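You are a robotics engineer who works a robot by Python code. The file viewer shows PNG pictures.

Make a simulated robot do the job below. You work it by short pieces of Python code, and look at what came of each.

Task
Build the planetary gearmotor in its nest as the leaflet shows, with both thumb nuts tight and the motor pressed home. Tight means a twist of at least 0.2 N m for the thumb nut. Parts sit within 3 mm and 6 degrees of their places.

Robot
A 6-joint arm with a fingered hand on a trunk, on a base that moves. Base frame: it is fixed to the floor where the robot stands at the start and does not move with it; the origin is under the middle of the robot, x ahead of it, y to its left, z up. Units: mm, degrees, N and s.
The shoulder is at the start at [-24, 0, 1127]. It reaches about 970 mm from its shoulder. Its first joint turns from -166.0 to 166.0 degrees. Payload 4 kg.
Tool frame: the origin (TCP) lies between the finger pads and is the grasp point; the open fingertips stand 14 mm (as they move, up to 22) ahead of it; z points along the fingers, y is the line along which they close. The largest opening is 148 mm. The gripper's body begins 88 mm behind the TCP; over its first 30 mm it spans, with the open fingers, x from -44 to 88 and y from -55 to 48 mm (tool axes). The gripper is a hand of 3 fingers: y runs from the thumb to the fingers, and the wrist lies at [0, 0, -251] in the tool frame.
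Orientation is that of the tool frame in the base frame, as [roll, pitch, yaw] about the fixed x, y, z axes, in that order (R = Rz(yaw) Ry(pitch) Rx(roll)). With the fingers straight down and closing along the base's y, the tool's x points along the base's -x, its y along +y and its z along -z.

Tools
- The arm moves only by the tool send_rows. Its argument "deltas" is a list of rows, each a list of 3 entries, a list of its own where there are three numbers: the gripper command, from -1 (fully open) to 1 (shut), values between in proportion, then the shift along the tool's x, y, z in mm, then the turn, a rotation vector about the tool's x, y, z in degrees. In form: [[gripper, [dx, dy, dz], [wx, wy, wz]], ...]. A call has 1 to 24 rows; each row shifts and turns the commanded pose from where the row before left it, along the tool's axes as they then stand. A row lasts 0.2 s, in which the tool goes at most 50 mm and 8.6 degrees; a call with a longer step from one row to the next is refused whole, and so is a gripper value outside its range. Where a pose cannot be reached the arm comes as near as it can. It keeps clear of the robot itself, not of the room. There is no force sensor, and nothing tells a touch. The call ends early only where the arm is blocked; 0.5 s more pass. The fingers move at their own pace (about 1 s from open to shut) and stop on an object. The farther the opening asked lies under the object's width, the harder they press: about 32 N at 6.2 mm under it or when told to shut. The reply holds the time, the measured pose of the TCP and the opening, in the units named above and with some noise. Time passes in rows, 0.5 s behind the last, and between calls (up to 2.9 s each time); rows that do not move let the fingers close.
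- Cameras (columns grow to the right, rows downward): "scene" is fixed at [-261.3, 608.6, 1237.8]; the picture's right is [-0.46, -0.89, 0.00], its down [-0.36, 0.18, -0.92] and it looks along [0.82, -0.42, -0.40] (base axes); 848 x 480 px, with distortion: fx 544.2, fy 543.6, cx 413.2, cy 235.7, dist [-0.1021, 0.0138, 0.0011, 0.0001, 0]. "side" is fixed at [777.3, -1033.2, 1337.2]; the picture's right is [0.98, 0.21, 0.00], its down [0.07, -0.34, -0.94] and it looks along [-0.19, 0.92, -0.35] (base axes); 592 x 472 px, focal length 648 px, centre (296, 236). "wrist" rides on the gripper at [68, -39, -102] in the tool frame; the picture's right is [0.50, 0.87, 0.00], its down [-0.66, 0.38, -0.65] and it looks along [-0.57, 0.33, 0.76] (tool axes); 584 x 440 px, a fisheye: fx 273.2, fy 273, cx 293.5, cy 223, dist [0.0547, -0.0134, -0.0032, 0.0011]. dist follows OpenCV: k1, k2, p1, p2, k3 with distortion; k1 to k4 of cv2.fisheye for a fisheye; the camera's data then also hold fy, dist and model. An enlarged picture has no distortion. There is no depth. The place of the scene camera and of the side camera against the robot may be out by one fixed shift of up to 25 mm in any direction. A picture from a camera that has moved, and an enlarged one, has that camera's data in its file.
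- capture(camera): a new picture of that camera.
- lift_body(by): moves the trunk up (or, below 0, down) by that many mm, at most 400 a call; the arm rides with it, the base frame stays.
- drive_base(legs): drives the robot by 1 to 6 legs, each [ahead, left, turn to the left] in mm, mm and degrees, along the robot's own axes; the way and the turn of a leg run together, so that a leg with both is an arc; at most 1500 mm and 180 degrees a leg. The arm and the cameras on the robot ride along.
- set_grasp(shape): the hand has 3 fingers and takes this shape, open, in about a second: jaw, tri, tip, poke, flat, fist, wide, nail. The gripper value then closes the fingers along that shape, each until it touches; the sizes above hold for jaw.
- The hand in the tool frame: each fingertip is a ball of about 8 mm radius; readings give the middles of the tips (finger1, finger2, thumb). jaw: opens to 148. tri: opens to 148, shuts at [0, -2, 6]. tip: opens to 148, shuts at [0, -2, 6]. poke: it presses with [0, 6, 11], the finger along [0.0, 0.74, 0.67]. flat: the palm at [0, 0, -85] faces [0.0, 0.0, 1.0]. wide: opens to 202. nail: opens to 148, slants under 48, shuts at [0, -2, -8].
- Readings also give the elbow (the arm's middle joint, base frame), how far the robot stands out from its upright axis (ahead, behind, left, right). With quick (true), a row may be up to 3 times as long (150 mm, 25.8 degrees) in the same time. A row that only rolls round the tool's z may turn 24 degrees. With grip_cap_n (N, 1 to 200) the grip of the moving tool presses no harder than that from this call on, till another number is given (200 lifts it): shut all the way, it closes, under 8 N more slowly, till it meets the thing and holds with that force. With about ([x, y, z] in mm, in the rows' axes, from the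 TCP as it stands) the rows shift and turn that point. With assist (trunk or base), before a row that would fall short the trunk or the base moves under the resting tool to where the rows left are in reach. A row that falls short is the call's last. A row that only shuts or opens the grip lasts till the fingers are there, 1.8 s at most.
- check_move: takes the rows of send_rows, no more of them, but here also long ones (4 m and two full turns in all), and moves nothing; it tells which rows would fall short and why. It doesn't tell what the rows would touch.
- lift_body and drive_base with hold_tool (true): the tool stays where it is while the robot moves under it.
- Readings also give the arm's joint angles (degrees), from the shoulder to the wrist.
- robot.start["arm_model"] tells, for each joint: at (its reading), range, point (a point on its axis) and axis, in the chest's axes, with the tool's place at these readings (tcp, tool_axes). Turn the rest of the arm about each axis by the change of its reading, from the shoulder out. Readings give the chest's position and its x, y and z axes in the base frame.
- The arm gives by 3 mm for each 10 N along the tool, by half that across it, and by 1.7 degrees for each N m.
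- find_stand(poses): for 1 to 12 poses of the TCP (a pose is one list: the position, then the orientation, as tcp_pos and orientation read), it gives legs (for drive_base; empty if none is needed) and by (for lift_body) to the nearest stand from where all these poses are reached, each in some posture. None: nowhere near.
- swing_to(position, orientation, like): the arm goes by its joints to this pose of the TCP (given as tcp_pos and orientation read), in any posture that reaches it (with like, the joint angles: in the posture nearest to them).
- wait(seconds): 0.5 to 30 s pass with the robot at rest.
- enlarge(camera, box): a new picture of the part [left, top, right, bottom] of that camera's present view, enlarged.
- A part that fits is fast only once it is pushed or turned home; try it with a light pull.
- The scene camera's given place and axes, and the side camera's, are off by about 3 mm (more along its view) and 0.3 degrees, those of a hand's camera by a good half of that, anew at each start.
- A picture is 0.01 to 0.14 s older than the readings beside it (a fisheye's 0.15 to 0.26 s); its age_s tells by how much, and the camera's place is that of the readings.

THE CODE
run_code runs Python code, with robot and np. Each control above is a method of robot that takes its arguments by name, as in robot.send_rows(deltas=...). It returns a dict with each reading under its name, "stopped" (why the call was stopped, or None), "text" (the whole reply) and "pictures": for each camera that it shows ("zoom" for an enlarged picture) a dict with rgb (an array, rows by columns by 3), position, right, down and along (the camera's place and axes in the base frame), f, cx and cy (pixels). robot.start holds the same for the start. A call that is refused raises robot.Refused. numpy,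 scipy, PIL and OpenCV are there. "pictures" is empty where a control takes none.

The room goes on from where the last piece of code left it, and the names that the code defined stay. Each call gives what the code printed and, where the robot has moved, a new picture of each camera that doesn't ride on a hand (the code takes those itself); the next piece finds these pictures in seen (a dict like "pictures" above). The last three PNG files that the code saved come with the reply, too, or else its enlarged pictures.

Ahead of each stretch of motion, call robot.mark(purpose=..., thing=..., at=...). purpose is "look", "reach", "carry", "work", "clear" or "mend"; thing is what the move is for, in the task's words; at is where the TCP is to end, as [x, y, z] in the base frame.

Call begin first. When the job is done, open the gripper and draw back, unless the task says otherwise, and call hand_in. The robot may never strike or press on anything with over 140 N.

Request:
begin()

```text
The code runs in /workdir/runs/start0.
time: 0.0
tcp_pos: [401.9, -70.7, 1053.0]
orientation: [-179.9, 0.0, 180.0]
width: 148.1
shape: jaw
fingertips: [[71.1, 40.8, 5.4], [-70.9, 41.2, 5.8], [0.4, -82.0, 5.8]]
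joint angles: [10.1, 7.2, 0.0, 111.9, 1.6, 53.4, -101.0]
elbow: [105.5, -13.9, 1478.2]
trunk travel left (down, up): [-276.0, 41.0]
robot x, y, heading: [-1.7, -1.8, -0.0]
stands out: [484.0, 277.0, 334.0, 260.0]
chest position: [-54.7, -1.1, 1130.4]
chest axes: [[0.9914, 0.0, -0.1309], [0.0, 1.0, 0.0], [0.1309, 0.0, 0.9914]]
at 0 s; pictures: scene, side
```

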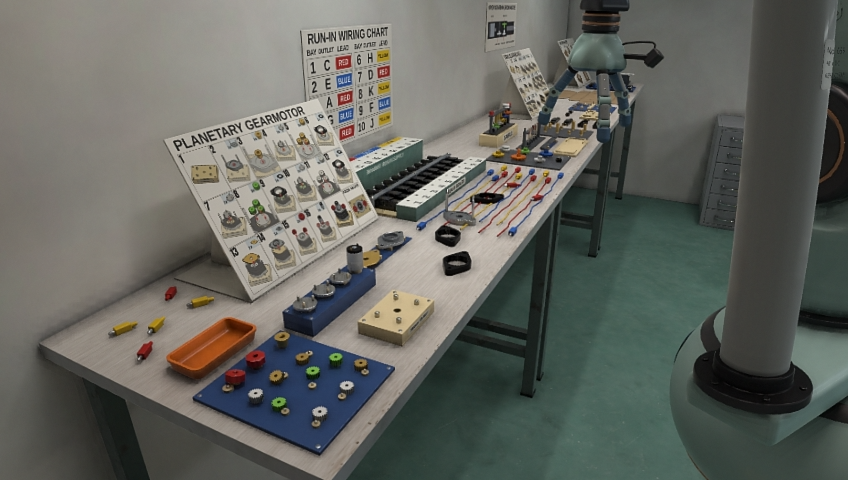

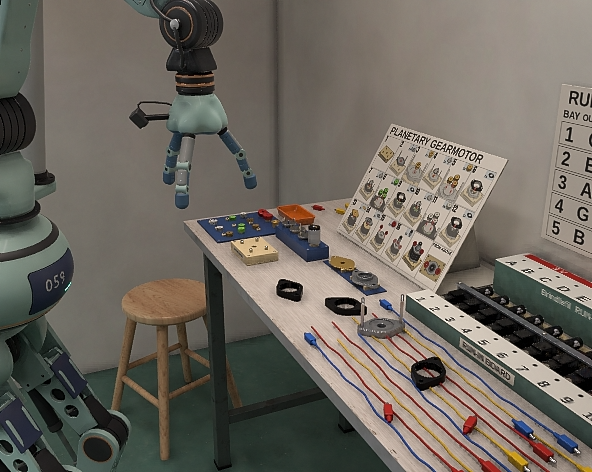

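```python
from PIL import Image
import cv2
def save(p,name):
    Image.fromarray(p['rgb']).save(name)
print({k:v for k,v in robot.start.items() if k not in('pictures','text')})
r=robot.enlarge(camera='scene',box=[160,90,390,310]); save(r['pictures']['zoom'],'a.png')
print({k:v for k,v in r['pictures']['zoom'].items() if k!='rgb'}, r['pictures']['zoom']['rgb'].shape)
r=robot.enlarge(camera='side',box=[330,115,520,295]); save(r['pictures']['zoom'],'b.png')
r=robot.capture(camera='wrist'); save(r['pictures']['wrist'],'c.png')
print(r['text'])
```

```text
{'stopped': None, 'time': 0.0, 'tcp_pos': [401.9, -70.7, 1053.0], 'orientation': [-179.9, 0.0, 180.0], 'width': 148.1, 'shape': 'jaw', 'fingertips': [[71.1, 40.8, 5.4], [-70.9, 41.2, 5.8], [0.4, -82.0, 5.8]], 'joint angles': [10.1, 7.2, 0.0, 111.9, 1.6, 53.4, -101.0], 'elbow': [105.5, -13.9, 1478.2], 'trunk travel left (down, up)': [-276.0, 41.0], 'robot x, y, heading': [-1.7, -1.8, -0.0], 'stands out': [484.0, 277.0, 334.0, 260.0], 'chest position': [-54.7, -1.1, 1130.4], 'chest axes': [[0.9914, 0.0, -0.1309], [0.0, 1.0, 0.0], [0.1309, 0.0, 0.9914]], 'arm_model': {'at': [10.14, 7.23, 0.0, 111.93, 1.64, 53.43, -101.04], 'range': [[-164.0, 164.0], [-84.0, 118.0], [0.0, 0.0], [2.0, 147.0], [-164.0, 164.0], [-115.0, 115.0], [-172.0, 172.0]], 'point': [[30.0, 0.0, -167.5], [30.0, 0.0, 0.0], [43.9, -2.5, 111.4], [113.5, -14.9, 366.6], [226.8, -35.2, 345.9], [428.8, -71.3, 231.4], [438.0, -71.3, 162.0]], 'axis': [[0.0, 0.0, -1.0], [0.176, 0.9844, 0.0], [0.0, 0.0, 0.0], [0.176, 0.9844, 0.0], [0.8596, -0.1537, -0.4873], [0.1897, 0.9815, 0.0251], [0.1311, 0.0, -0.9914]], 'slides': [False, False, False, False, False, False, False], 'tcp': [461.7, -71.3, -17.1], 'tool_axes': [[-0.9914, -0.0001, -0.1311], [-0.0001, 1.0, 0.0], [0.1311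, 0.0, -0.9914]]}}
{'position': array([-261.3,  608.6, 1237.8]), 'right': array([-0.4553, -0.8903,  0.    ]), 'down': array([-0.3577,  0.1829, -0.9158]), 'along': array([ 0.8153, -0.417 , -0.4017]), 'f': 1156.4, 'cx': 726.2, 'cy': 320.1, 'age_s': 0.08} (482, 848, 3)
taken
at 0 s; pictures: a.png, b.png, c.png
```

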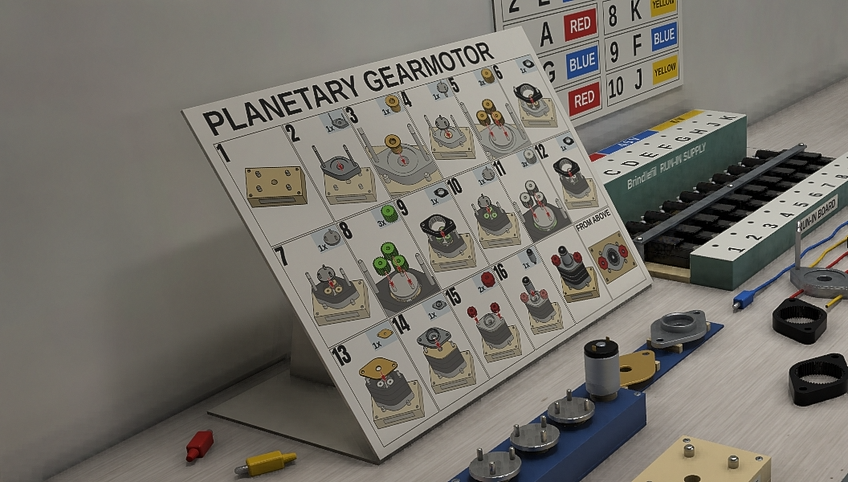

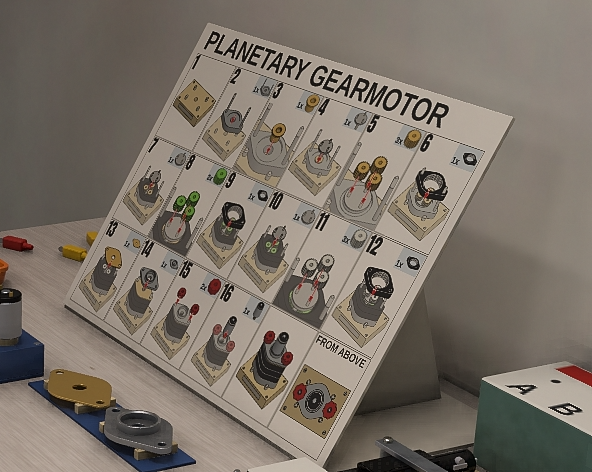

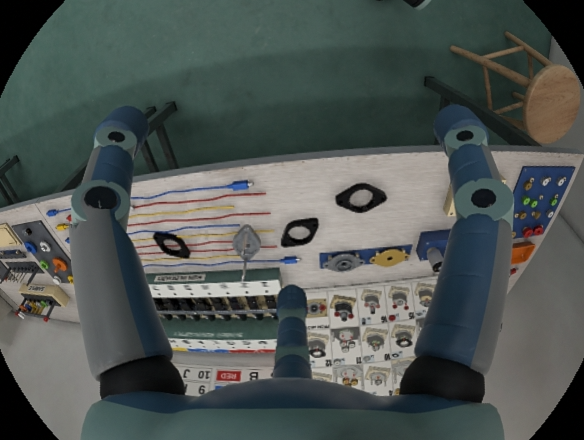

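```python
def Z(cam,box,name=None):
    r=robot.enlarge(camera=cam,box=box); p=r['pictures']['zoom']
    if name: save(p,name)
    return p
Z('scene',[170,120,290,200],'a.png')
Z('scene',[235,105,355,185],'b.png')
Z('scene',[195,170,315,250],'c.png')
```

```text
at 0 s; pictures: a.png, b.png, c.png
```

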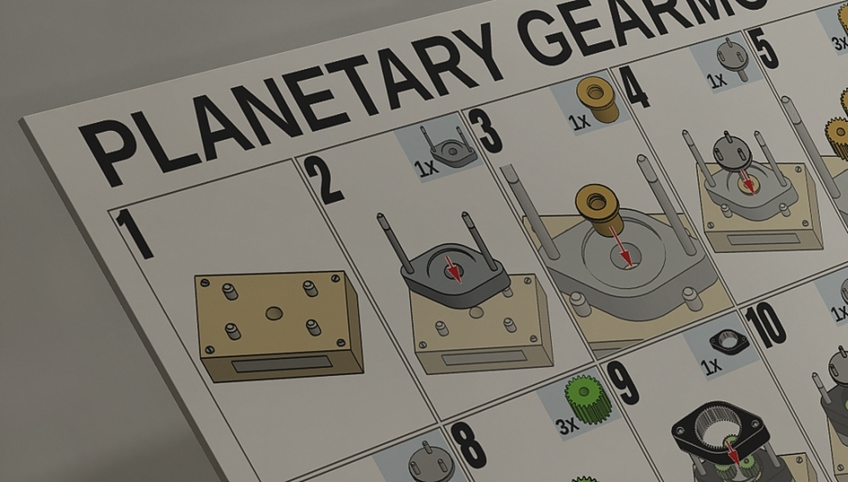

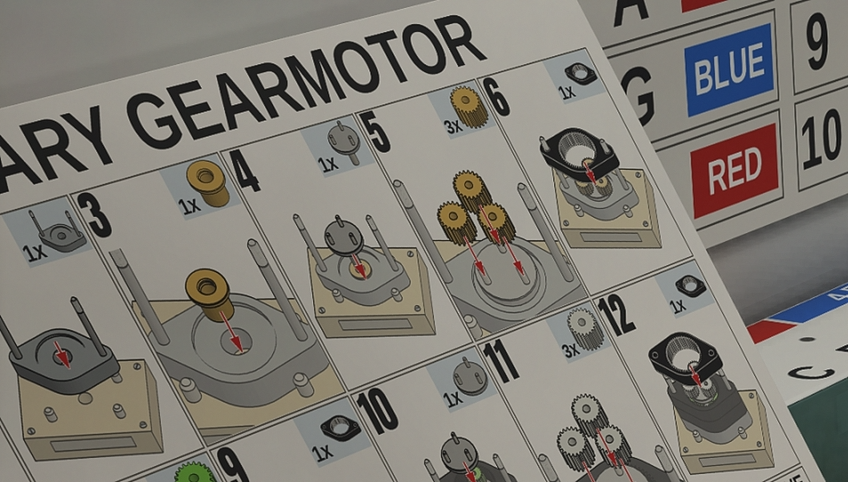

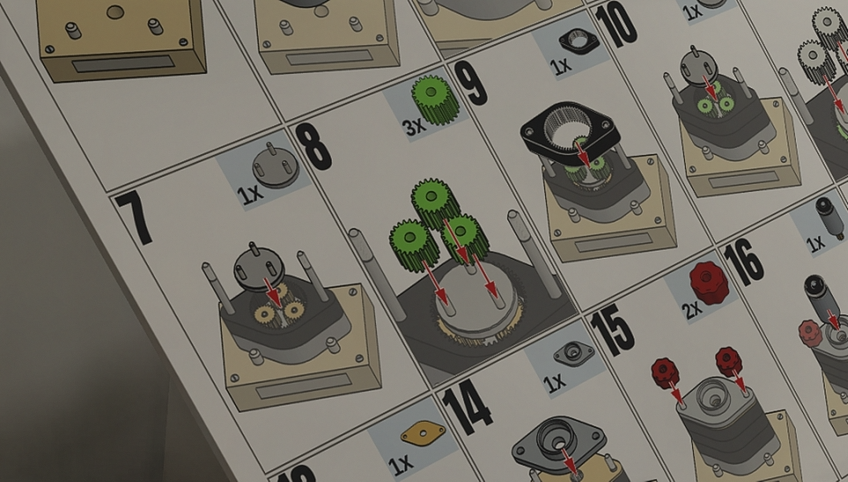

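```python
Z('scene',[260,145,380,225],'a.png')
Z('scene',[215,215,335,295],'b.png')
Z('scene',[270,185,390,265],'c.png')
```

```text
at 0 s; pictures: a.png, b.png, c.png
```

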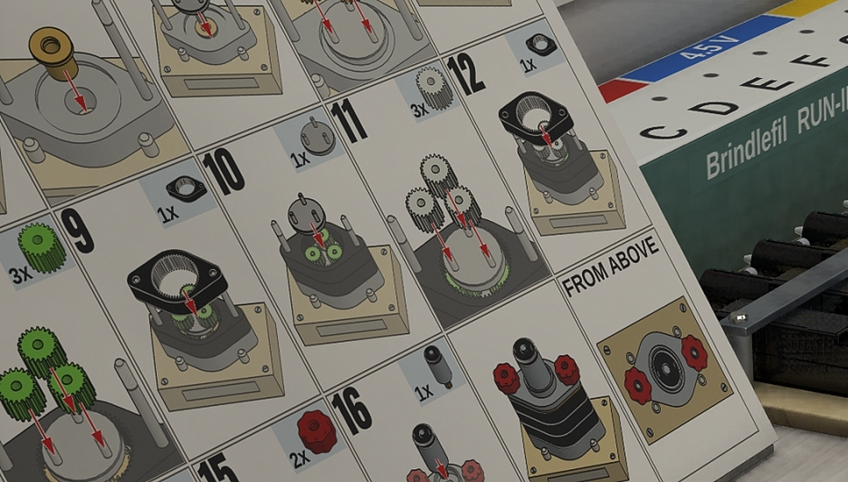

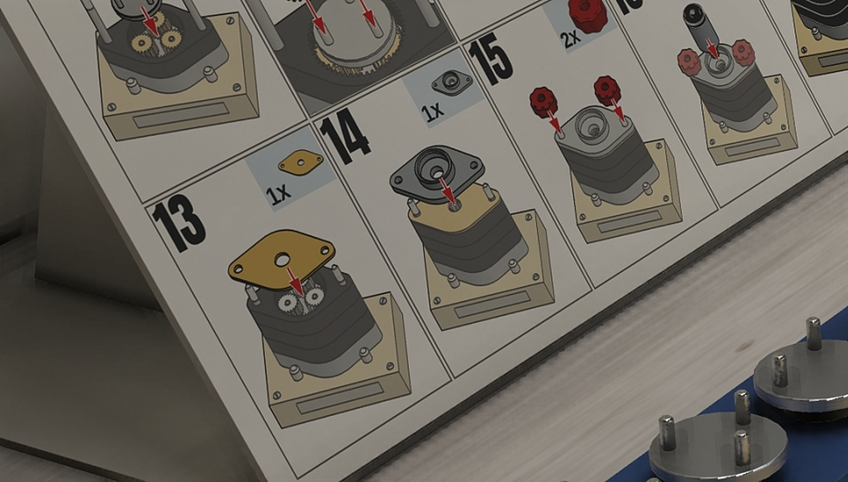

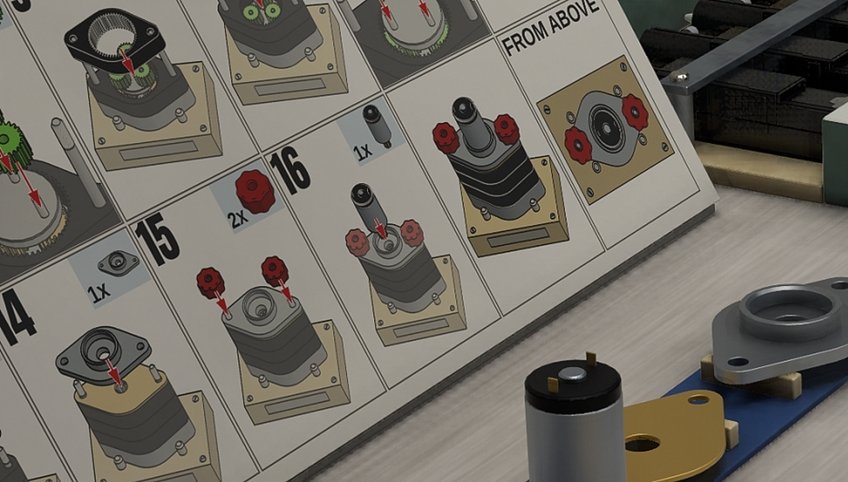

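```python
Z('side',[370,130,470,210],'a.png')
Z('side',[410,145,510,225],'b.png')
Z('side',[345,175,445,255],'c.png')
```

```text
at 0 s; pictures: a.png, b.png, c.png
```

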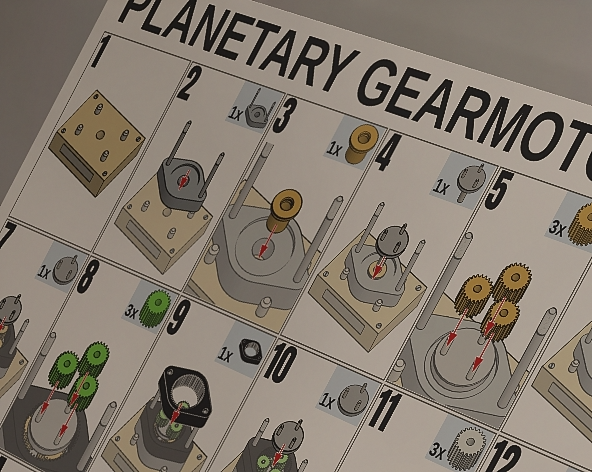

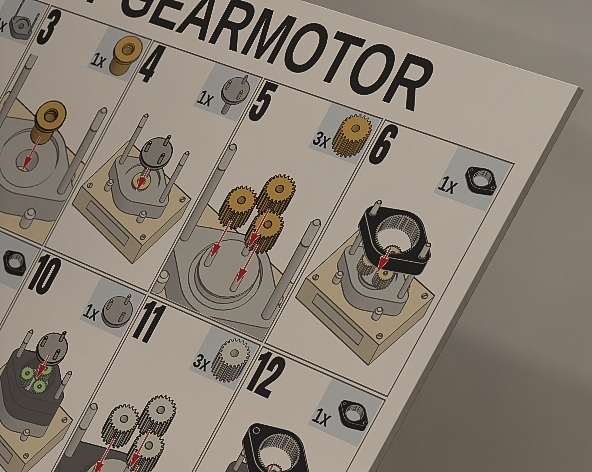

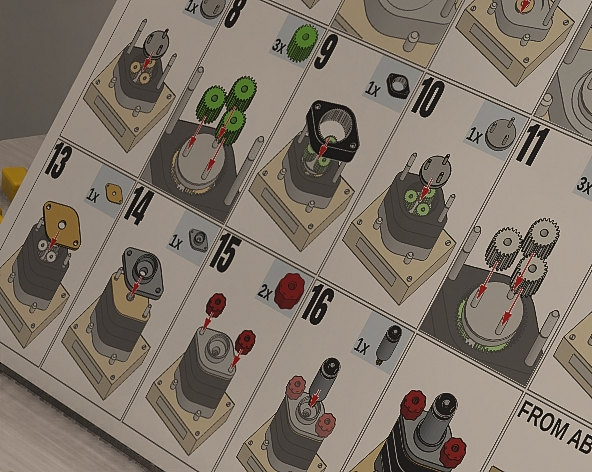

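```python
Z('scene',[190,320,400,460],'a.png')
Z('scene',[275,225,445,350],'b.png')
Z('scene',[410,170,540,285],'c.png')
```

```text
at 0 s; pictures: a.png, b.png, c.png
```

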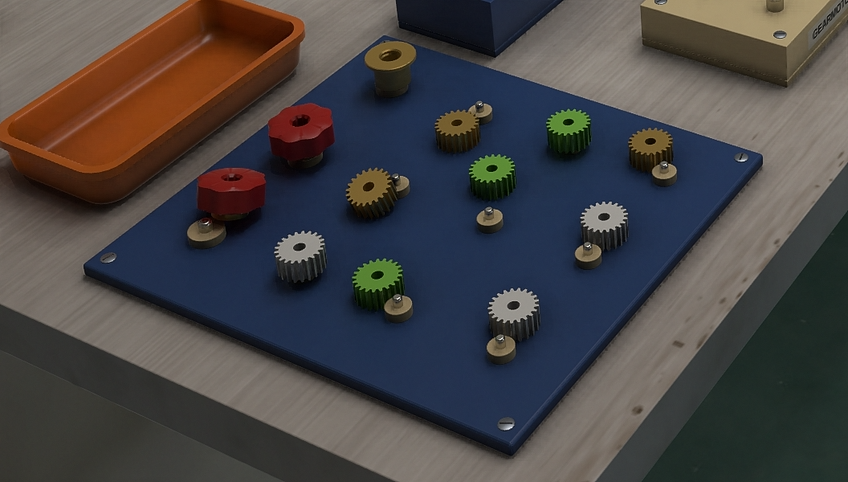

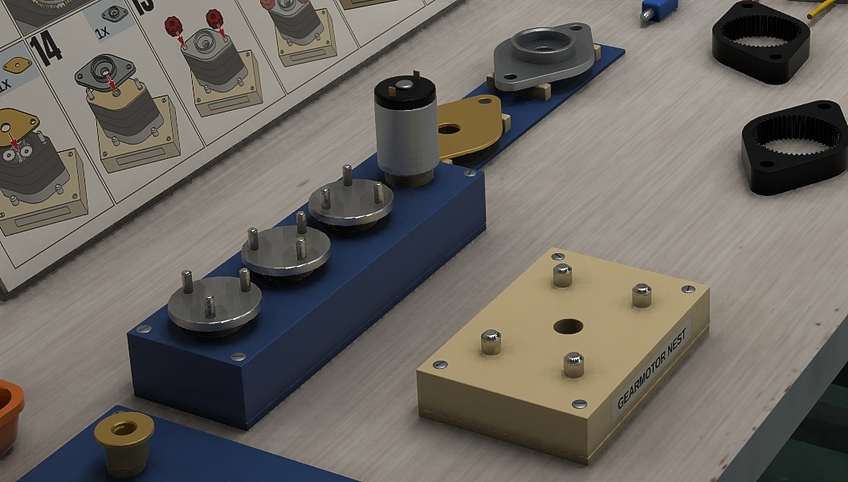

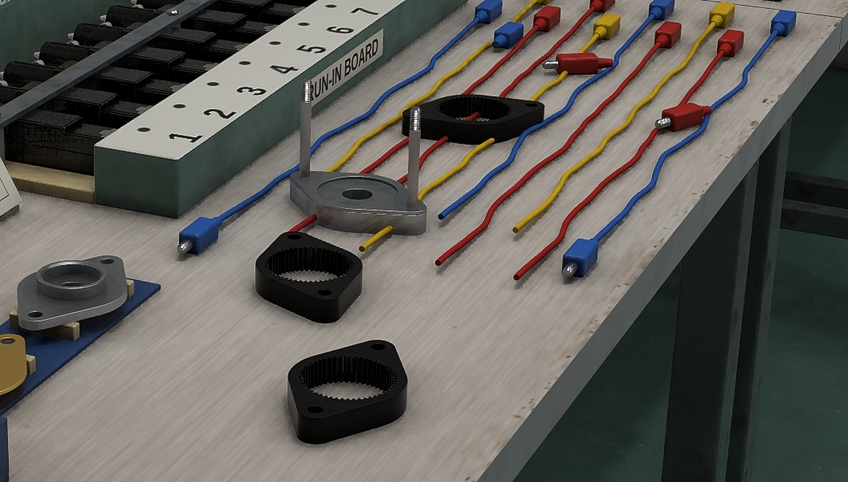

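```python
Z('side',[190,190,290,270],'a.png')
Z('side',[270,215,390,311],'b.png')
Z('side',[320,280,460,400],'c.png')
```

```text
at 0 s; pictures: a.png, b.png, c.png
```

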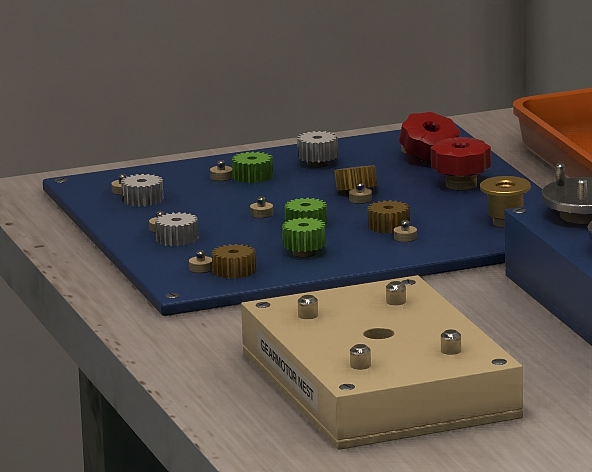

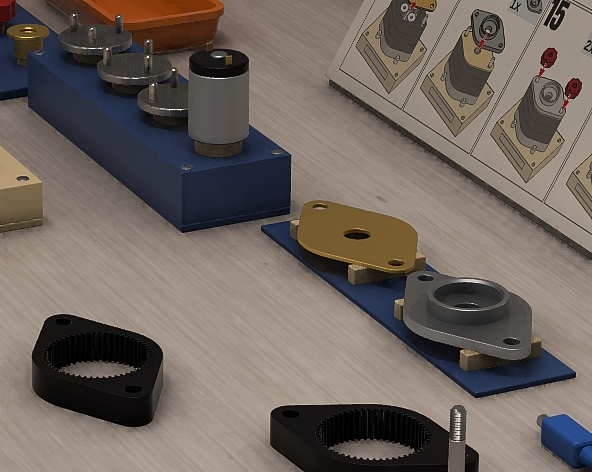

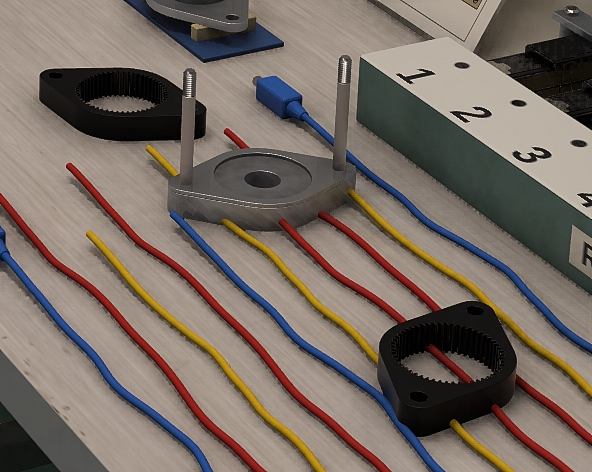

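```python
from scipy.spatial.transform import Rotation as Rot
from scipy.optimize import least_squares
import pickle,os
np.set_printoptions(precision=2,suppress=True,linewidth=160)
def axes(p):
    R=np.array([p['right'],p['down'],p['along']],float)
    U,_,Vt=np.linalg.svd(R); return U@Vt
def ray(p,u,v):
    x=(u-p['cx'])/p['f']; y=(v-p['cy'])/p.get('fy',p['f'])
    if p.get('dist') is not None:
        d=np.array(p['dist'],float)
        if 'fish' in str(p.get('model')):
            x,y=cv2.fisheye.undistortPoints(np.array([[[x,y]]],float),np.eye(3),d[:4]).ravel()
        else:
            x,y=cv2.undistortPoints(np.array([[[x,y]]],float),np.eye(3),d).ravel()
    d=axes(p).T@np.array([x,y,1.]); return np.array(p['position'],float),d/np.linalg.norm(d)
def proj(p,X):
    X=np.atleast_2d(np.array(X,float)); c=(X-np.array(p['position']))@axes(p).T
    K=np.array([[p['f'],0,p['cx']],[0,p.get('fy',p['f']),p['cy']],[0,0,1.]])
    if p.get('dist') is not None:
        d=np.array(p['dist'],float)
        if 'fish' in str(p.get('model')):
            return cv2.fisheye.projectPoints(c[None],np.zeros(3),np.zeros(3),K,d[:4])[0].reshape(-1,2)
        return cv2.projectPoints(c,np.zeros(3),np.zeros(3),K,d)[0].reshape(-1,2)
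    return np.c_[c[:,0]/c[:,2]*K[0,0]+K[0,2],c[:,1]/c[:,2]*K[1,1]+K[1,2]]
def onz(p,u,v,z):
    o,d=ray(p,u,v); return o+d*(z-o[2])/d[2]
def tri(*obs):
    A=np.zeros((3,3));b=np.zeros(3);rs=[]
    for p,u,v in obs:
        o,d=ray(p,u,v);M=np.eye(3)-np.outer(d,d);A+=M;b+=M@o;rs.append((o,M))
    X=np.linalg.solve(A,b); return X,np.array([np.linalg.norm(M@(X-o)) for o,M in rs])
S0=robot.start['pictures']
for k in S0: print(k,{a:b for a,b in S0[k].items() if a!='rgb'})
W0=robot.capture(camera='wrist')['pictures']['wrist']; print({a:b for a,b in W0.items() if a!='rgb'})
P={}
P['sc_nest']=Z('scene',[326,278,468,358],'a.png')
P['sd_nest']=Z('side',[205,210,304,289],'b.png')
P['sc_hand']=Z('scene',[490,45,702,165],'c.png')
for k in P: print(k,{a:b for a,b in P[k].items() if a!='rgb'})
```

```text
scene {'position': array([-261.3,  608.6, 1237.8]), 'right': array([-0.46, -0.89,  0.  ]), 'down': array([-0.36,  0.18, -0.92]), 'along': array([ 0.82, -0.42, -0.4 ]), 'f': 544.2, 'cx': 413.2, 'cy': 235.7, 'fy': 543.6, 'dist': array([-0.1 ,  0.01,  0.  ,  0.  ,  0.  ]), 'model': 'radial', 'age_s': 0.08}
wrist {'position': array([ 334.3, -111.1, 1157.2]), 'right': array([-0.5 ,  0.87,  0.  ]), 'down': array([0.66, 0.38, 0.65]), 'along': array([ 0.57,  0.33, -0.76]), 'f': 273.2, 'cx': 293.5, 'cy': 223.0, 'fy': 273.0, 'dist': array([ 0.05, -0.01, -0.  ,  0.  ]), 'model': 'fisheye', 'age_s': 0.252}
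side {'position': array([  777.3, -1033.2,  1337.2]), 'right': array([0.98, 0.21, 0.  ]), 'down': array([ 0.07, -0.34, -0.94]), 'along': array([-0.19,  0.92, -0.35]), 'f': 648.4, 'cx': 296.0, 'cy': 236.0, 'age_s': 0.094}
{'position': array([ 334.3, -111.1, 1157.2]), 'right': array([-0.5 ,  0.87,  0.  ]), 'down': array([0.66, 0.38, 0.65]), 'along': array([ 0.57,  0.33, -0.76]), 'f': 273.2, 'cx': 293.5, 'cy': 223.0, 'fy': 273.0, 'dist': array([ 0.05, -0.01, -0.  ,  0.  ]), 'model': 'fisheye', 'age_s': 0.252}
sc_nest {'position': array([-261.3,  608.6, 1237.8]), 'right': array([-0.46, -0.89,  0.  ]), 'down': array([-0.36,  0.18, -0.92]), 'along': array([ 0.82, -0.42, -0.4 ]), 'f': 3227.6, 'cx': 521.1, 'cy': -250.5, 'age_s': 0.08}
sd_nest {'position': array([  777.3, -1033.2,  1337.2]), 'right': array([0.98, 0.21, 0.  ]), 'down': array([ 0.07, -0.34, -0.94]), 'along': array([-0.19,  0.92, -0.35]), 'f': 3874.0, 'cx': 543.9, 'cy': 155.3, 'age_s': 0.094}
sc_hand {'position': array([-261.3,  608.6, 1237.8]), 'right': array([-0.46, -0.89,  0.  ]), 'down': array([-0.36,  0.18, -0.92]), 'along': array([ 0.82, -0.42, -0.4 ]), 'f': 2037.4, 'cx': -285.3, 'cy': 748.0, 'age_s': 0.08}
at 0 s; pictures: a.png, b.png, c.png
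```

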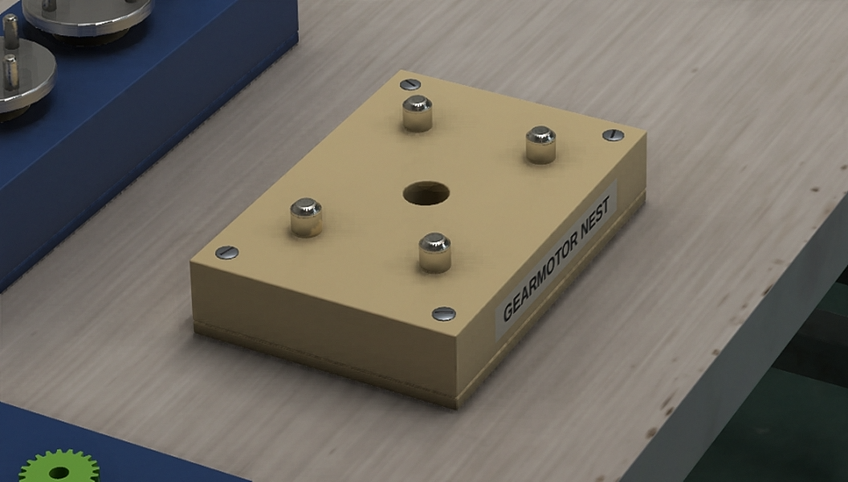

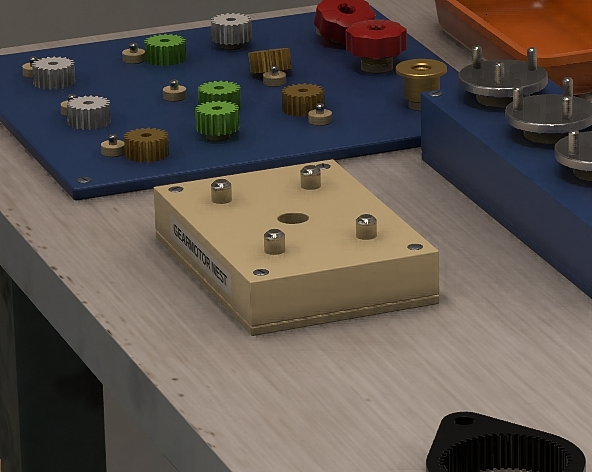

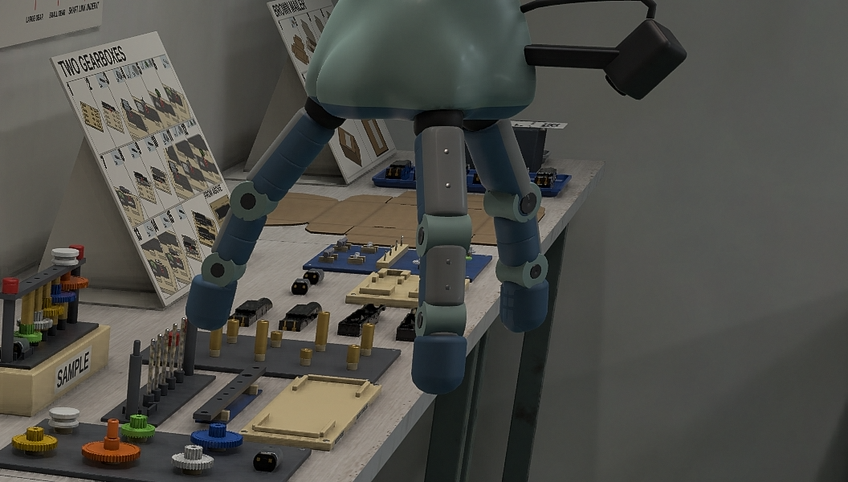

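```python
a,b=P['sc_nest'],P['sd_nest']
pts={'hole':((426,193),(293,218)),
'sA':((410,85),(414.5,246.5)),'sB':((613,135),(261,272)),'sC':((444,314),(176,189)),'sD':((227,253),(323,166)),
'pA':((417,99),(366.5,217)),'pB':((541,130),(274.5,232)),'pC':((435,237),(221,182)),'pD':((306,202),(311,168)),
'cA':((402,69),(439,251)),'cB':((647,131),(251,282)),'cC':((457,336),(154,187)),'cD':((190,260),(334,160)),
'bB':((646,202),(252,335))}
for k,(u,v) in pts.items(): print(k,*tri((a,*u),(b,*v)))
P['sd_hand']=Z('side',[120,85,280,213],'a.png')
tp=np.array(robot.start['tcp_pos']);R=Rot.from_euler('xyz',robot.start['orientation'],degrees=True).as_matrix()
tips=tp+np.array(robot.start['fingertips'])@R.T
print(tips);print(proj(P['sc_hand'],tips));print(proj(P['sd_hand'],tips)); print(proj(W0,tips))
```

```text
hole [393.42 303.49 797.57] [2.65 2.65]
sA [446.37 283.16 797.8 ] [2.85 2.85]
sB [396.73 246.59 797.95] [2.75 2.75]
sC [340.32 323.98 797.89] [2.53 2.53]
sD [390.1  360.44 797.82] [2.66 2.66]
pA [426.08 290.42 805.49] [2.67 2.67]
pB [396.13 268.45 805.53] [2.57 2.57]
pC [361.42 315.99 805.51] [2.34 2.34]
pD [391.56 337.86 805.45] [2.51 2.51]
cA [456.26 281.04 797.49] [3. 3.]
cB [395.42 237.09 797.49] [2.96 2.96]
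cC [330.91 325.11 797.55] [2.58 2.58]
cD [392.21 369.57 797.22] [2.65 2.65]
bB [394.83 237.58 775.93] [3.22 3.22]
[[ 330.8   -29.91 1047.53]
 [ 472.8   -29.51 1047.13]
 [ 401.5  -152.71 1047.34]]
[[452.4  367.11]
 [220.93 304.97]
 [534.61 307.77]]
[[156.47 340.73]
 [451.57 358.39]
 [199.35 427.01]]
[[451.9  127.78]
 [295.34 293.72]
 [139.07 126.88]]
at 0 s; pictures: a.png
```

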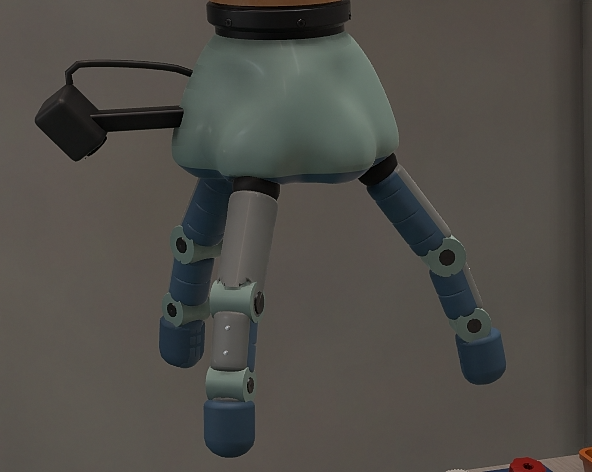

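```python
P['sc_fl']=Z('scene',[400,175,542,255],'a.png')
P['sd_fl']=Z('side',[325,278,424,357],'b.png')
P['w_fl']=Z('wrist',[215,195,335,285],'c.png')
print({a:b for a,b in P['w_fl'].items() if a!='rgb'})
```

```text
{'position': array([ 334.3, -111.1, 1157.2]), 'right': array([-0.5 ,  0.87,  0.  ]), 'down': array([0.66, 0.38, 0.65]), 'along': array([ 0.57,  0.33, -0.76]), 'f': 1286.0, 'cx': 384.0, 'cy': 207.8, 'age_s': 0.252}
at 0 s; pictures: a.png, b.png, c.png
```

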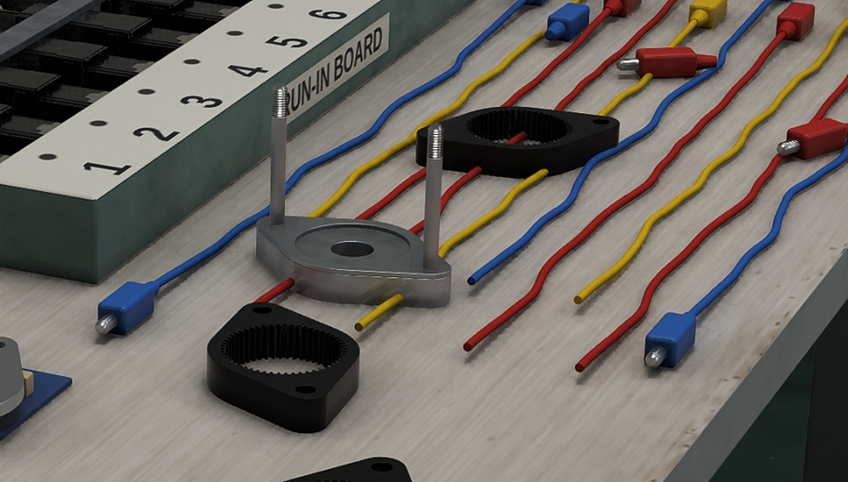

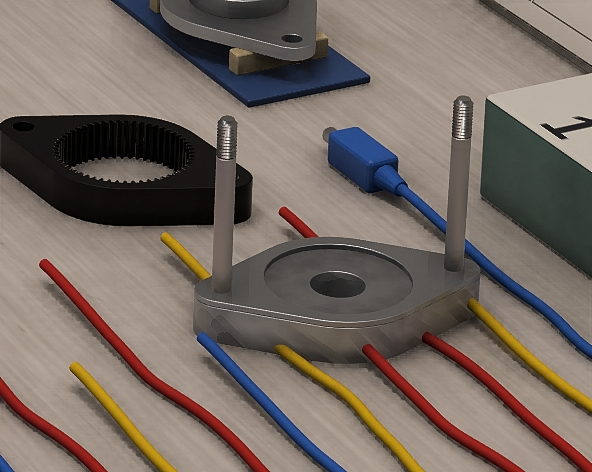

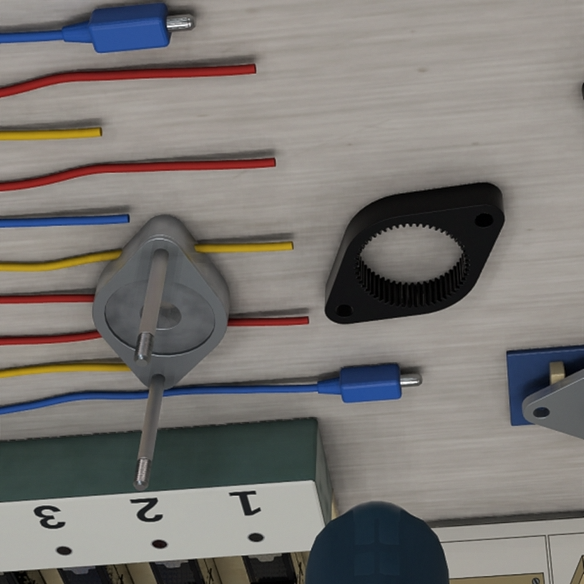

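```python
P['sc_car']=Z('scene',[270,240,412,320],'a.png')
P['sd_car']=Z('side',[255,195,354,274],'b.png')
P['w_car']=Z('wrist',[315,205,455,310],'c.png')
```

```text
at 0 s; pictures: a.png, b.png, c.png
```

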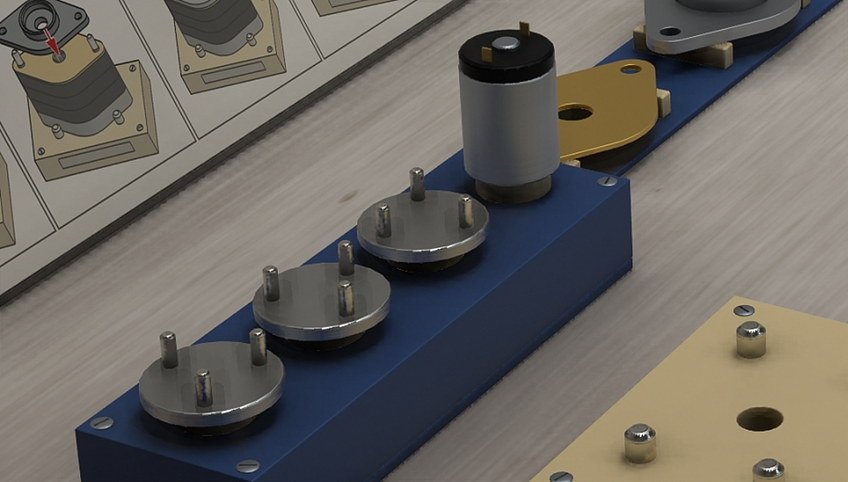

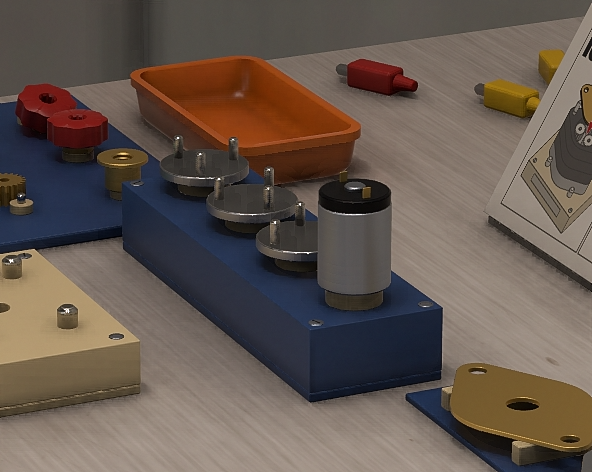

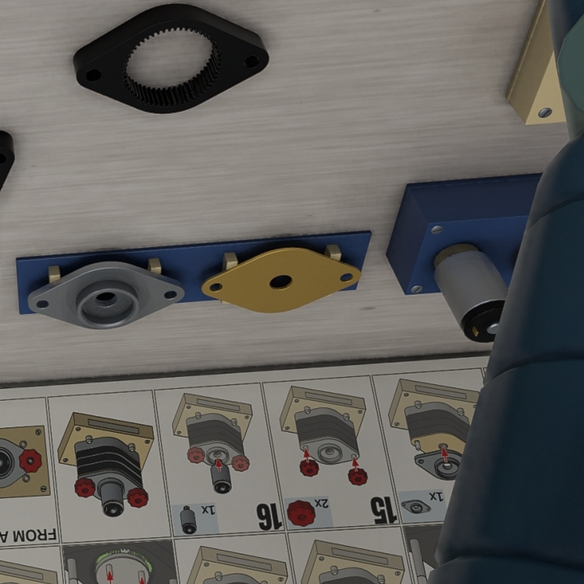

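```python
P['sc_tip']=Z('scene',[515,75,657,155],'a.png')
P['sd_tip']=Z('side',[160,140,259,219],'b.png')
P['w_tip']=Z('wrist',[80,90,160,170],'c.png')
for k in ['sc_tip','sd_tip','w_tip']: print(P[k]['f'],proj(P[k],tips), np.linalg.norm(tips-P[k]['position'],axis=1))
```

```text
3090.1 [[538.07 365.61]
 [187.   271.37]
 [662.75 275.61]] [ 891.34  991.18 1027.21]
3874.0 [[ 13.16 223.51]
 [491.29 252.14]
 [ 82.63 363.32]] [1135.72 1088.23 1000.25]
1125.9 [[1933.96  325.64]
 [1188.94 1075.77]
 [ 450.93  323.63]] [136.5  194.82 135.34]
at 0 s; pictures: a.png, b.png, c.png
```

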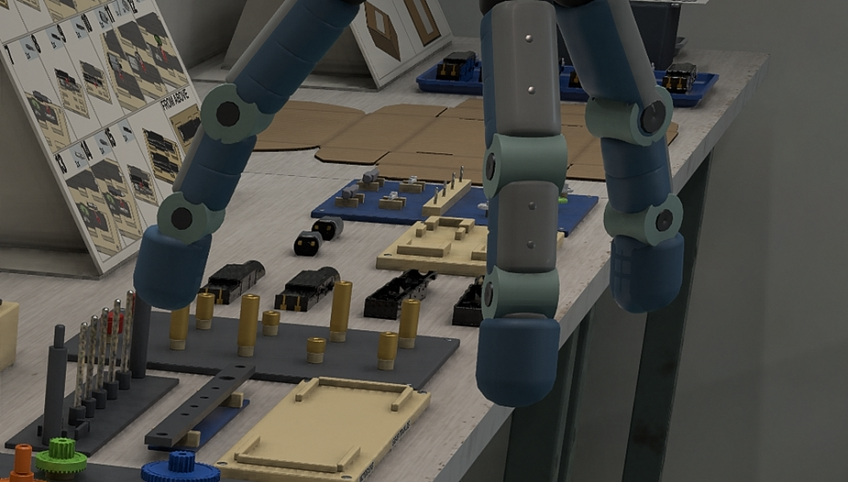

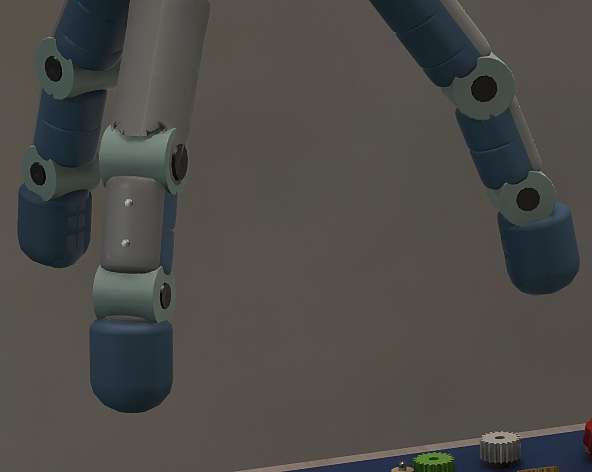

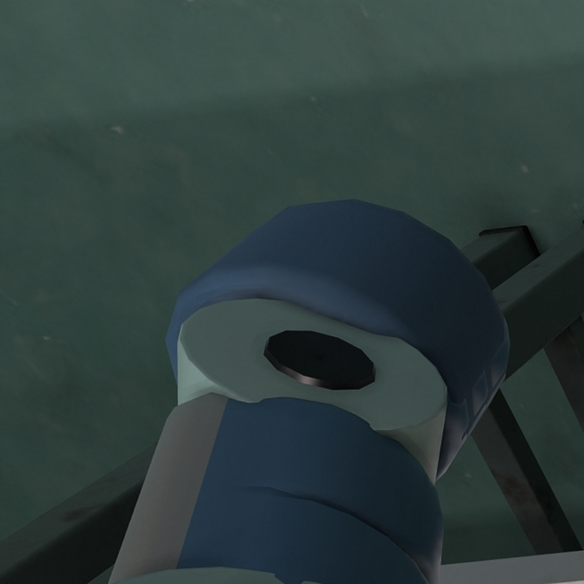

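```python
def pose_of(r):
    return np.array(r['tcp_pos'],float),Rot.from_euler('xyz',r['orientation'],degrees=True).as_matrix()
rr=robot.capture(camera='wrist'); print(rr.keys())
T0=pose_of(robot.start)
for k in ['w_fl','w_car','w_tip']: P[k]['T']=T0
for k in P: P[k]['cam']={'sc':'scene','sd':'side','w':'wrist'}[k.split('_')[0]]
OBS={}
def ob(name,*l):
    OBS.setdefault(name,[])
    for k,u,v in l: OBS[name].append((k,u,v))
for k,(u,v) in pts.items(): ob('n_'+k,('sc_nest',*u),('sd_nest',*v))
ob('n_sA',('w_car',545,112),('sd_car',116,336.5),('sc_car',744,311))
ob('rod1',('sc_fl',280.5,89),('sd_fl',463,99),('w_fl',141,483))
ob('rod2',('sc_fl',436,126),('sd_fl',227,119),('w_fl',143,354))
ob('flhole',('sc_fl',353,249),('sd_fl',338,284),('w_fl',167,316))
ob('rB1',('sc_fl',262,310),('w_fl',344,311))
ob('rB2',('sc_fl',306,389),('w_fl',484,220),('sd_fl',23,126))
ob('mf1',('sd_fl',292,38),('w_fl',541,412),('w_car',43,304))
ob('mf2',('sc_car',670,31),('w_car',171,295))
ob('b1',('sc_fl',47,157),('w_fl',255,537))
ob('b2',('sc_fl',98,123),('w_fl',159,544))
ob('b3',('sc_fl',147,92),('w_fl',64,551))
ob('shc',('sc_car',575,113),('sd_car',522,404),('w_car',281,282))
ob('sh1',('sc_car',631,69),('sd_car',570,439),('w_car',216,289))
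ob('sh2',('sd_car',478,370),('w_car',347,277))
ob('rk1',('sc_car',607,181),('sd_car',316,322),('w_car',437,229))
ob('rk2',('sd_car',426,303),('w_car',417,289))
ob('rk3',('sc_car',248,466),('sd_car',137,183))
ob('wr1',('sc_fl',467,348),('sd_fl',44,263),('w_fl',275,162))
ob('wy1',('sc_fl',359,327),('sd_fl',165,237),('w_fl',293,246))
ob('wb1',('sc_fl',472,281),('sd_fl',202,338),('w_fl',129,218))
ob('wy2',('sc_fl',578,300),('sd_fl',74,367),('w_fl',102,132))
# known points (visual tip centres)
KN={}
ft=np.array(robot.start['fingertips']); 
vis=np.c_[ft[:,:2]*(1+1.5/82),ft[:,2]-1.5]; vis=T0[0]+vis@T0[1].T
for i,(s,d) in enumerate([((517.5,374),(54,236)),((168,281),(542,260)),((646,285),(131.5,376))]):
    ob('tip%d'%i,('sc_tip',*s),('sd_tip',*d)); KN['tip%d'%i]=(vis[i],1.0)
CAL=np.zeros(21)
def cor(p,c=None):
    c=CAL if c is None else c
    q=dict(p); A=axes(p); pos=np.array(p['position'],float)
    if p['cam']=='wrist':
        pos=pos+A.T@c[15:18]; A=Rot.from_rotvec(np.radians(c[18:21])).as_matrix()@A
    else:
        i=3 if p['cam']=='scene' else 9
        pos=pos+c[:3]+A.T@c[i:i+3]; A=Rot.from_rotvec(np.radians(c[i+3:i+6])).as_matrix()@A
    q['position']=pos;q['right'],q['down'],q['along']=A; return q
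def BA(verbose=True):
    global CAL,PT
    names=[n for n in OBS if len(OBS[n])>1 or n in KN]
    X0=np.array([tri(*[(cor(P[k]),u,v) for k,u,v in OBS[n]])[0] if len(OBS[n])>1 else KN[n][0] for n in names])
    sig=np.r_[[15]*3,[2,2,4],[.25]*3,[2,2,4],[.25]*3,[1.2,1.2,2],[.15]*3]
    keys=sorted({k for n in names for k,_,_ in OBS[n]})
    byk={k:[(i,u,v) for i,n in enumerate(names) for kk,u,v in OBS[n] if kk==k] for k in keys}
    def f(x):
        c=x[:21];X=x[21:].reshape(-1,3);r=[c/sig]
        for k in keys:
            a=np.array(byk[k]); idx=a[:,0].astype(int)
            r.append((proj(cor(P[k],c),X[idx])-a[:,1:]).ravel()/1.2)
        for i,n in enumerate(names):
            if n in KN: r.append((X[i]-KN[n][0])/KN[n][1])
        return np.concatenate(r)
    s=least_squares(f,np.r_[CAL,X0.ravel()],loss='soft_l1',f_scale=2)
    CAL=s.x[:21];PT=dict(zip(names,s.x[21:].reshape(-1,3)))
    if verbose:
        print(CAL.reshape(-1,3),s.cost)
        C=np.linalg.inv(s.jac.T@s.jac); sd=np.sqrt(np.diag(C))[21:].reshape(-1,3)
        for i,n in enumerate(names): print(n,PT[n],sd[i],[ (proj(cor(P[k]),PT[n])[0]-(u,v)).round(1).tolist() for k,u,v in OBS[n]])
BA()
```

```text
dict_keys(['stopped', 'text', 'taken', 'pictures'])
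[[-12.08   0.79   1.1 ]
 [ -0.06   0.29   0.08]
 [ -0.37   0.17  -0.06]
 [ -0.16  -0.25  -0.61]
 [ -0.08   0.08  -0.16]
 [  1.46   0.67  -0.47]
 [ -0.04  -0.08  -0.1 ]] 23.723479991135648
n_hole [380.76 305.34 803.04] [1.16 1.5  1.21] [[0.1, 0.1], [0.2, -0.2]]
n_sA [433.74 285.06 803.25] [1.1  1.43 1.19] [[0.0, 0.3], [0.0, -0.1], [-0.4, 0.5], [-0.2, -0.4], [0.2, 0.2]]
n_sB [384.24 248.47 803.38] [1.1  1.4  1.14] [[0.1, 0.2], [0.2, -0.2]]
n_sC [327.6  325.78 803.34] [1.18 1.56 1.23] [[0.0, 0.0], [0.1, -0.1]]
n_sD [377.25 362.19 803.29] [1.22 1.61 1.29] [[-0.1, -0.1], [-0.2, 0.2]]
n_pA [413.46 292.32 810.95] [1.15 1.47 1.19] [[0.2, 0.2], [0.3, -0.3]]
n_pB [383.58 270.37 810.98] [1.12 1.44 1.15] [[0.3, 0.3], [0.5, -0.5]]
n_pC [348.75 317.88 811.  ] [1.17 1.54 1.21] [[0.4, 0.4], [0.7, -0.6]]
n_pD [378.79 339.7  810.93] [1.19 1.57 1.24] [[0.1, 0.2], [0.2, -0.3]]
n_cA [443.65 282.9  802.94] [1.16 1.45 1.22] [[-0.1, -0.1], [-0.2, 0.2]]
n_cB [382.93 238.94 802.88] [1.1  1.39 1.13] [[-0.2, -0.2], [-0.3, 0.3]]
n_cC [318.17 326.89 802.98] [1.18 1.57 1.23] [[-0.1, -0.1], [-0.1, 0.1]]
n_cD [379.34 371.3  802.7 ] [1.24 1.63 1.31] [[-0.1, -0.1], [-0.2, 0.2]]
n_bB [382.37 239.32 781.35] [1.12 1.4  1.18] [[-0.5, -0.5], [-0.8, 0.7]]
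rod1 [731.95  12.84 850.13] [1.33 1.14 1.27] [[0.2, -1.1], [-0.2, 1.2], [0.9, 0.5]]
rod2 [665.76 -14.67 850.4 ] [1.17 1.07 1.13] [[1.1, 1.2], [-0.4, 0.6], [0.3, 5.1]]
flhole [698.93  -0.22 793.37] [1.3  1.22 1.31] [[-2.0, 0.8], [-0.4, -1.2], [-3.3, -1.2]]
rB1 [659.91  61.23 794.49] [1.36 1.16 1.34] [[-0.0, -0.0], [-0.0, -0.0]]
rB2 [590.93  83.53 794.72] [1.12 1.14 1.18] [[0.4, 0.0], [0.3, -0.0], [0.4, -0.0]]
mf1 [669.33 163.26 797.34] [1.31 1.36 1.42] [[-0.1, 0.2], [0.5, 0.3], [-0.7, -0.1]]
mf2 [626.86 221.83 797.33] [1.39 1.38 1.41] [[-0.1, -0.1], [-0.0, -0.2]]
b1 [785.63  85.33 817.14] [1.73 1.27 1.56] [[0.1, 0.1], [0.0, 0.1]]
b2 [811.28  49.87 817.58] [1.86 1.27 1.61] [[0.1, 0.1], [0.0, 0.1]]
b3 [836.67  14.35 817.83] [2.02 1.28 1.68] [[-0.3, -0.5], [-0.0, -0.6]]
shc [590.02 271.39 793.95] [1.26 1.45 1.37] [[-0.4, -0.6], [-0.3, 0.5], [0.1, -0.5]]
sh1 [611.7  242.63 794.18] [1.27 1.4  1.37] [[-0.2, -0.4], [0.3, -0.3], [0.0, -1.8]]
sh2 [569.17 301.1  793.98] [1.27 1.88 1.56] [[-0.2, 0.3], [0.0, 0.6]]
rk1 [508.76 293.93 811.43] [1.17 1.46 1.26] [[0.1, 0.2], [-0.1, -0.0], [-0.1, 0.5]]
rk2 [545.89 321.16 811.55] [1.24 1.94 1.54] [[-0.1, 0.2], [0.0, 0.4]]
rk3 [406.2  433.82 811.31] [1.32 1.76 1.39] [[-0.2, -0.3], [-0.3, 0.4]]
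wr1 [610.26   5.1  787.61] [1.13 1.09 1.17] [[0.5, -0.6], [0.3, 0.5], [0.9, -0.0]]
wy1 [643.96  29.69 787.75] [1.2  1.12 1.24] [[0.1, -0.1], [0.5, -0.3], [0.1, -0.8]]
wb1 [662.57 -31.31 787.71] [1.22 1.1  1.24] [[0.2, 0.3], [0.3, -0.4], [-0.1, -0.2]]
wy2 [628.71 -55.77 787.76] [1.16 1.07 1.18] [[0.5, 0.2], [0.7, -0.5], [0.2, -0.6]]
tip0 [ 329.79  -29.83 1048.62] [0.68 0.79 0.63] [[0.2, 0.8], [0.3, -1.0]]
tip1 [ 473.87  -28.93 1048.75] [0.67 0.72 0.61] [[-0.4, -0.4], [-0.2, 0.4]]
tip2 [ 401.69 -154.29 1048.74] [0.67 0.76 0.63] [[-0.7, -0.5], [-0.6, 0.3]]
at 0 s; pictures: none, as the robot has not moved
```

```python
def rect(p,c,z,half=55,s=4,ang=0,grid=10,gam=1.0):
    n=int(2*half*s); g=(np.arange(n)+.5)/s-half
    U,V=np.meshgrid(g,-g); a=np.radians(ang)
    X=np.c_[c[0]+U.ravel()*np.cos(a)-V.ravel()*np.sin(a),c[1]+U.ravel()*np.sin(a)+V.ravel()*np.cos(a),np.full(n*n,z)]
    uv=proj(cor(p),X).astype(np.float32).reshape(n,n,2)
    im=cv2.remap(p['rgb'],uv[...,0],uv[...,1],cv2.INTER_CUBIC)
    if gam!=1: im=(255*(im/255.)**gam).astype(np.uint8)
    if grid:
        o=im.copy()
        for t in np.arange(-(half//grid)*grid,half+.1,grid):
            k=int(round((t+half)*s-.5)); col=(255,255,0) if t==0 else (0,255,255)
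            cv2.line(o,(k,0),(k,n),col,1);cv2.line(o,(0,k),(n,k),col,1)
        im=cv2.addWeighted(im,.72,o,.28,0)
    return im
def sv(name,*ims):
    h=max(i.shape[0] for i in ims)
    Image.fromarray(np.hstack([np.pad(i,((0,h-i.shape[0]),(0,4),(0,0))) for i in ims])).save(name)
def zoom(key,cam,box):
    p=Z(cam,box); p['cam']=cam; P[key]=p; return p
sv('a.png',*[rect(P[k],(698.9,-.9),795.3,ang=22.6) for k in ['sc_fl','sd_fl','w_fl']])
sv('b.png',*[rect(P[k],(625.4,72.4),794.6,ang=-17.9,gam=.5) for k in ['sc_fl','sd_fl','w_fl']])
sv('c.png',*[rect(P[k],(380.8,305.3),803.1,ang=126.1-180,half=60) for k in ['sc_nest','sd_nest']])
```

```text
at 0 s; pictures: a.png, b.png, c.png
```

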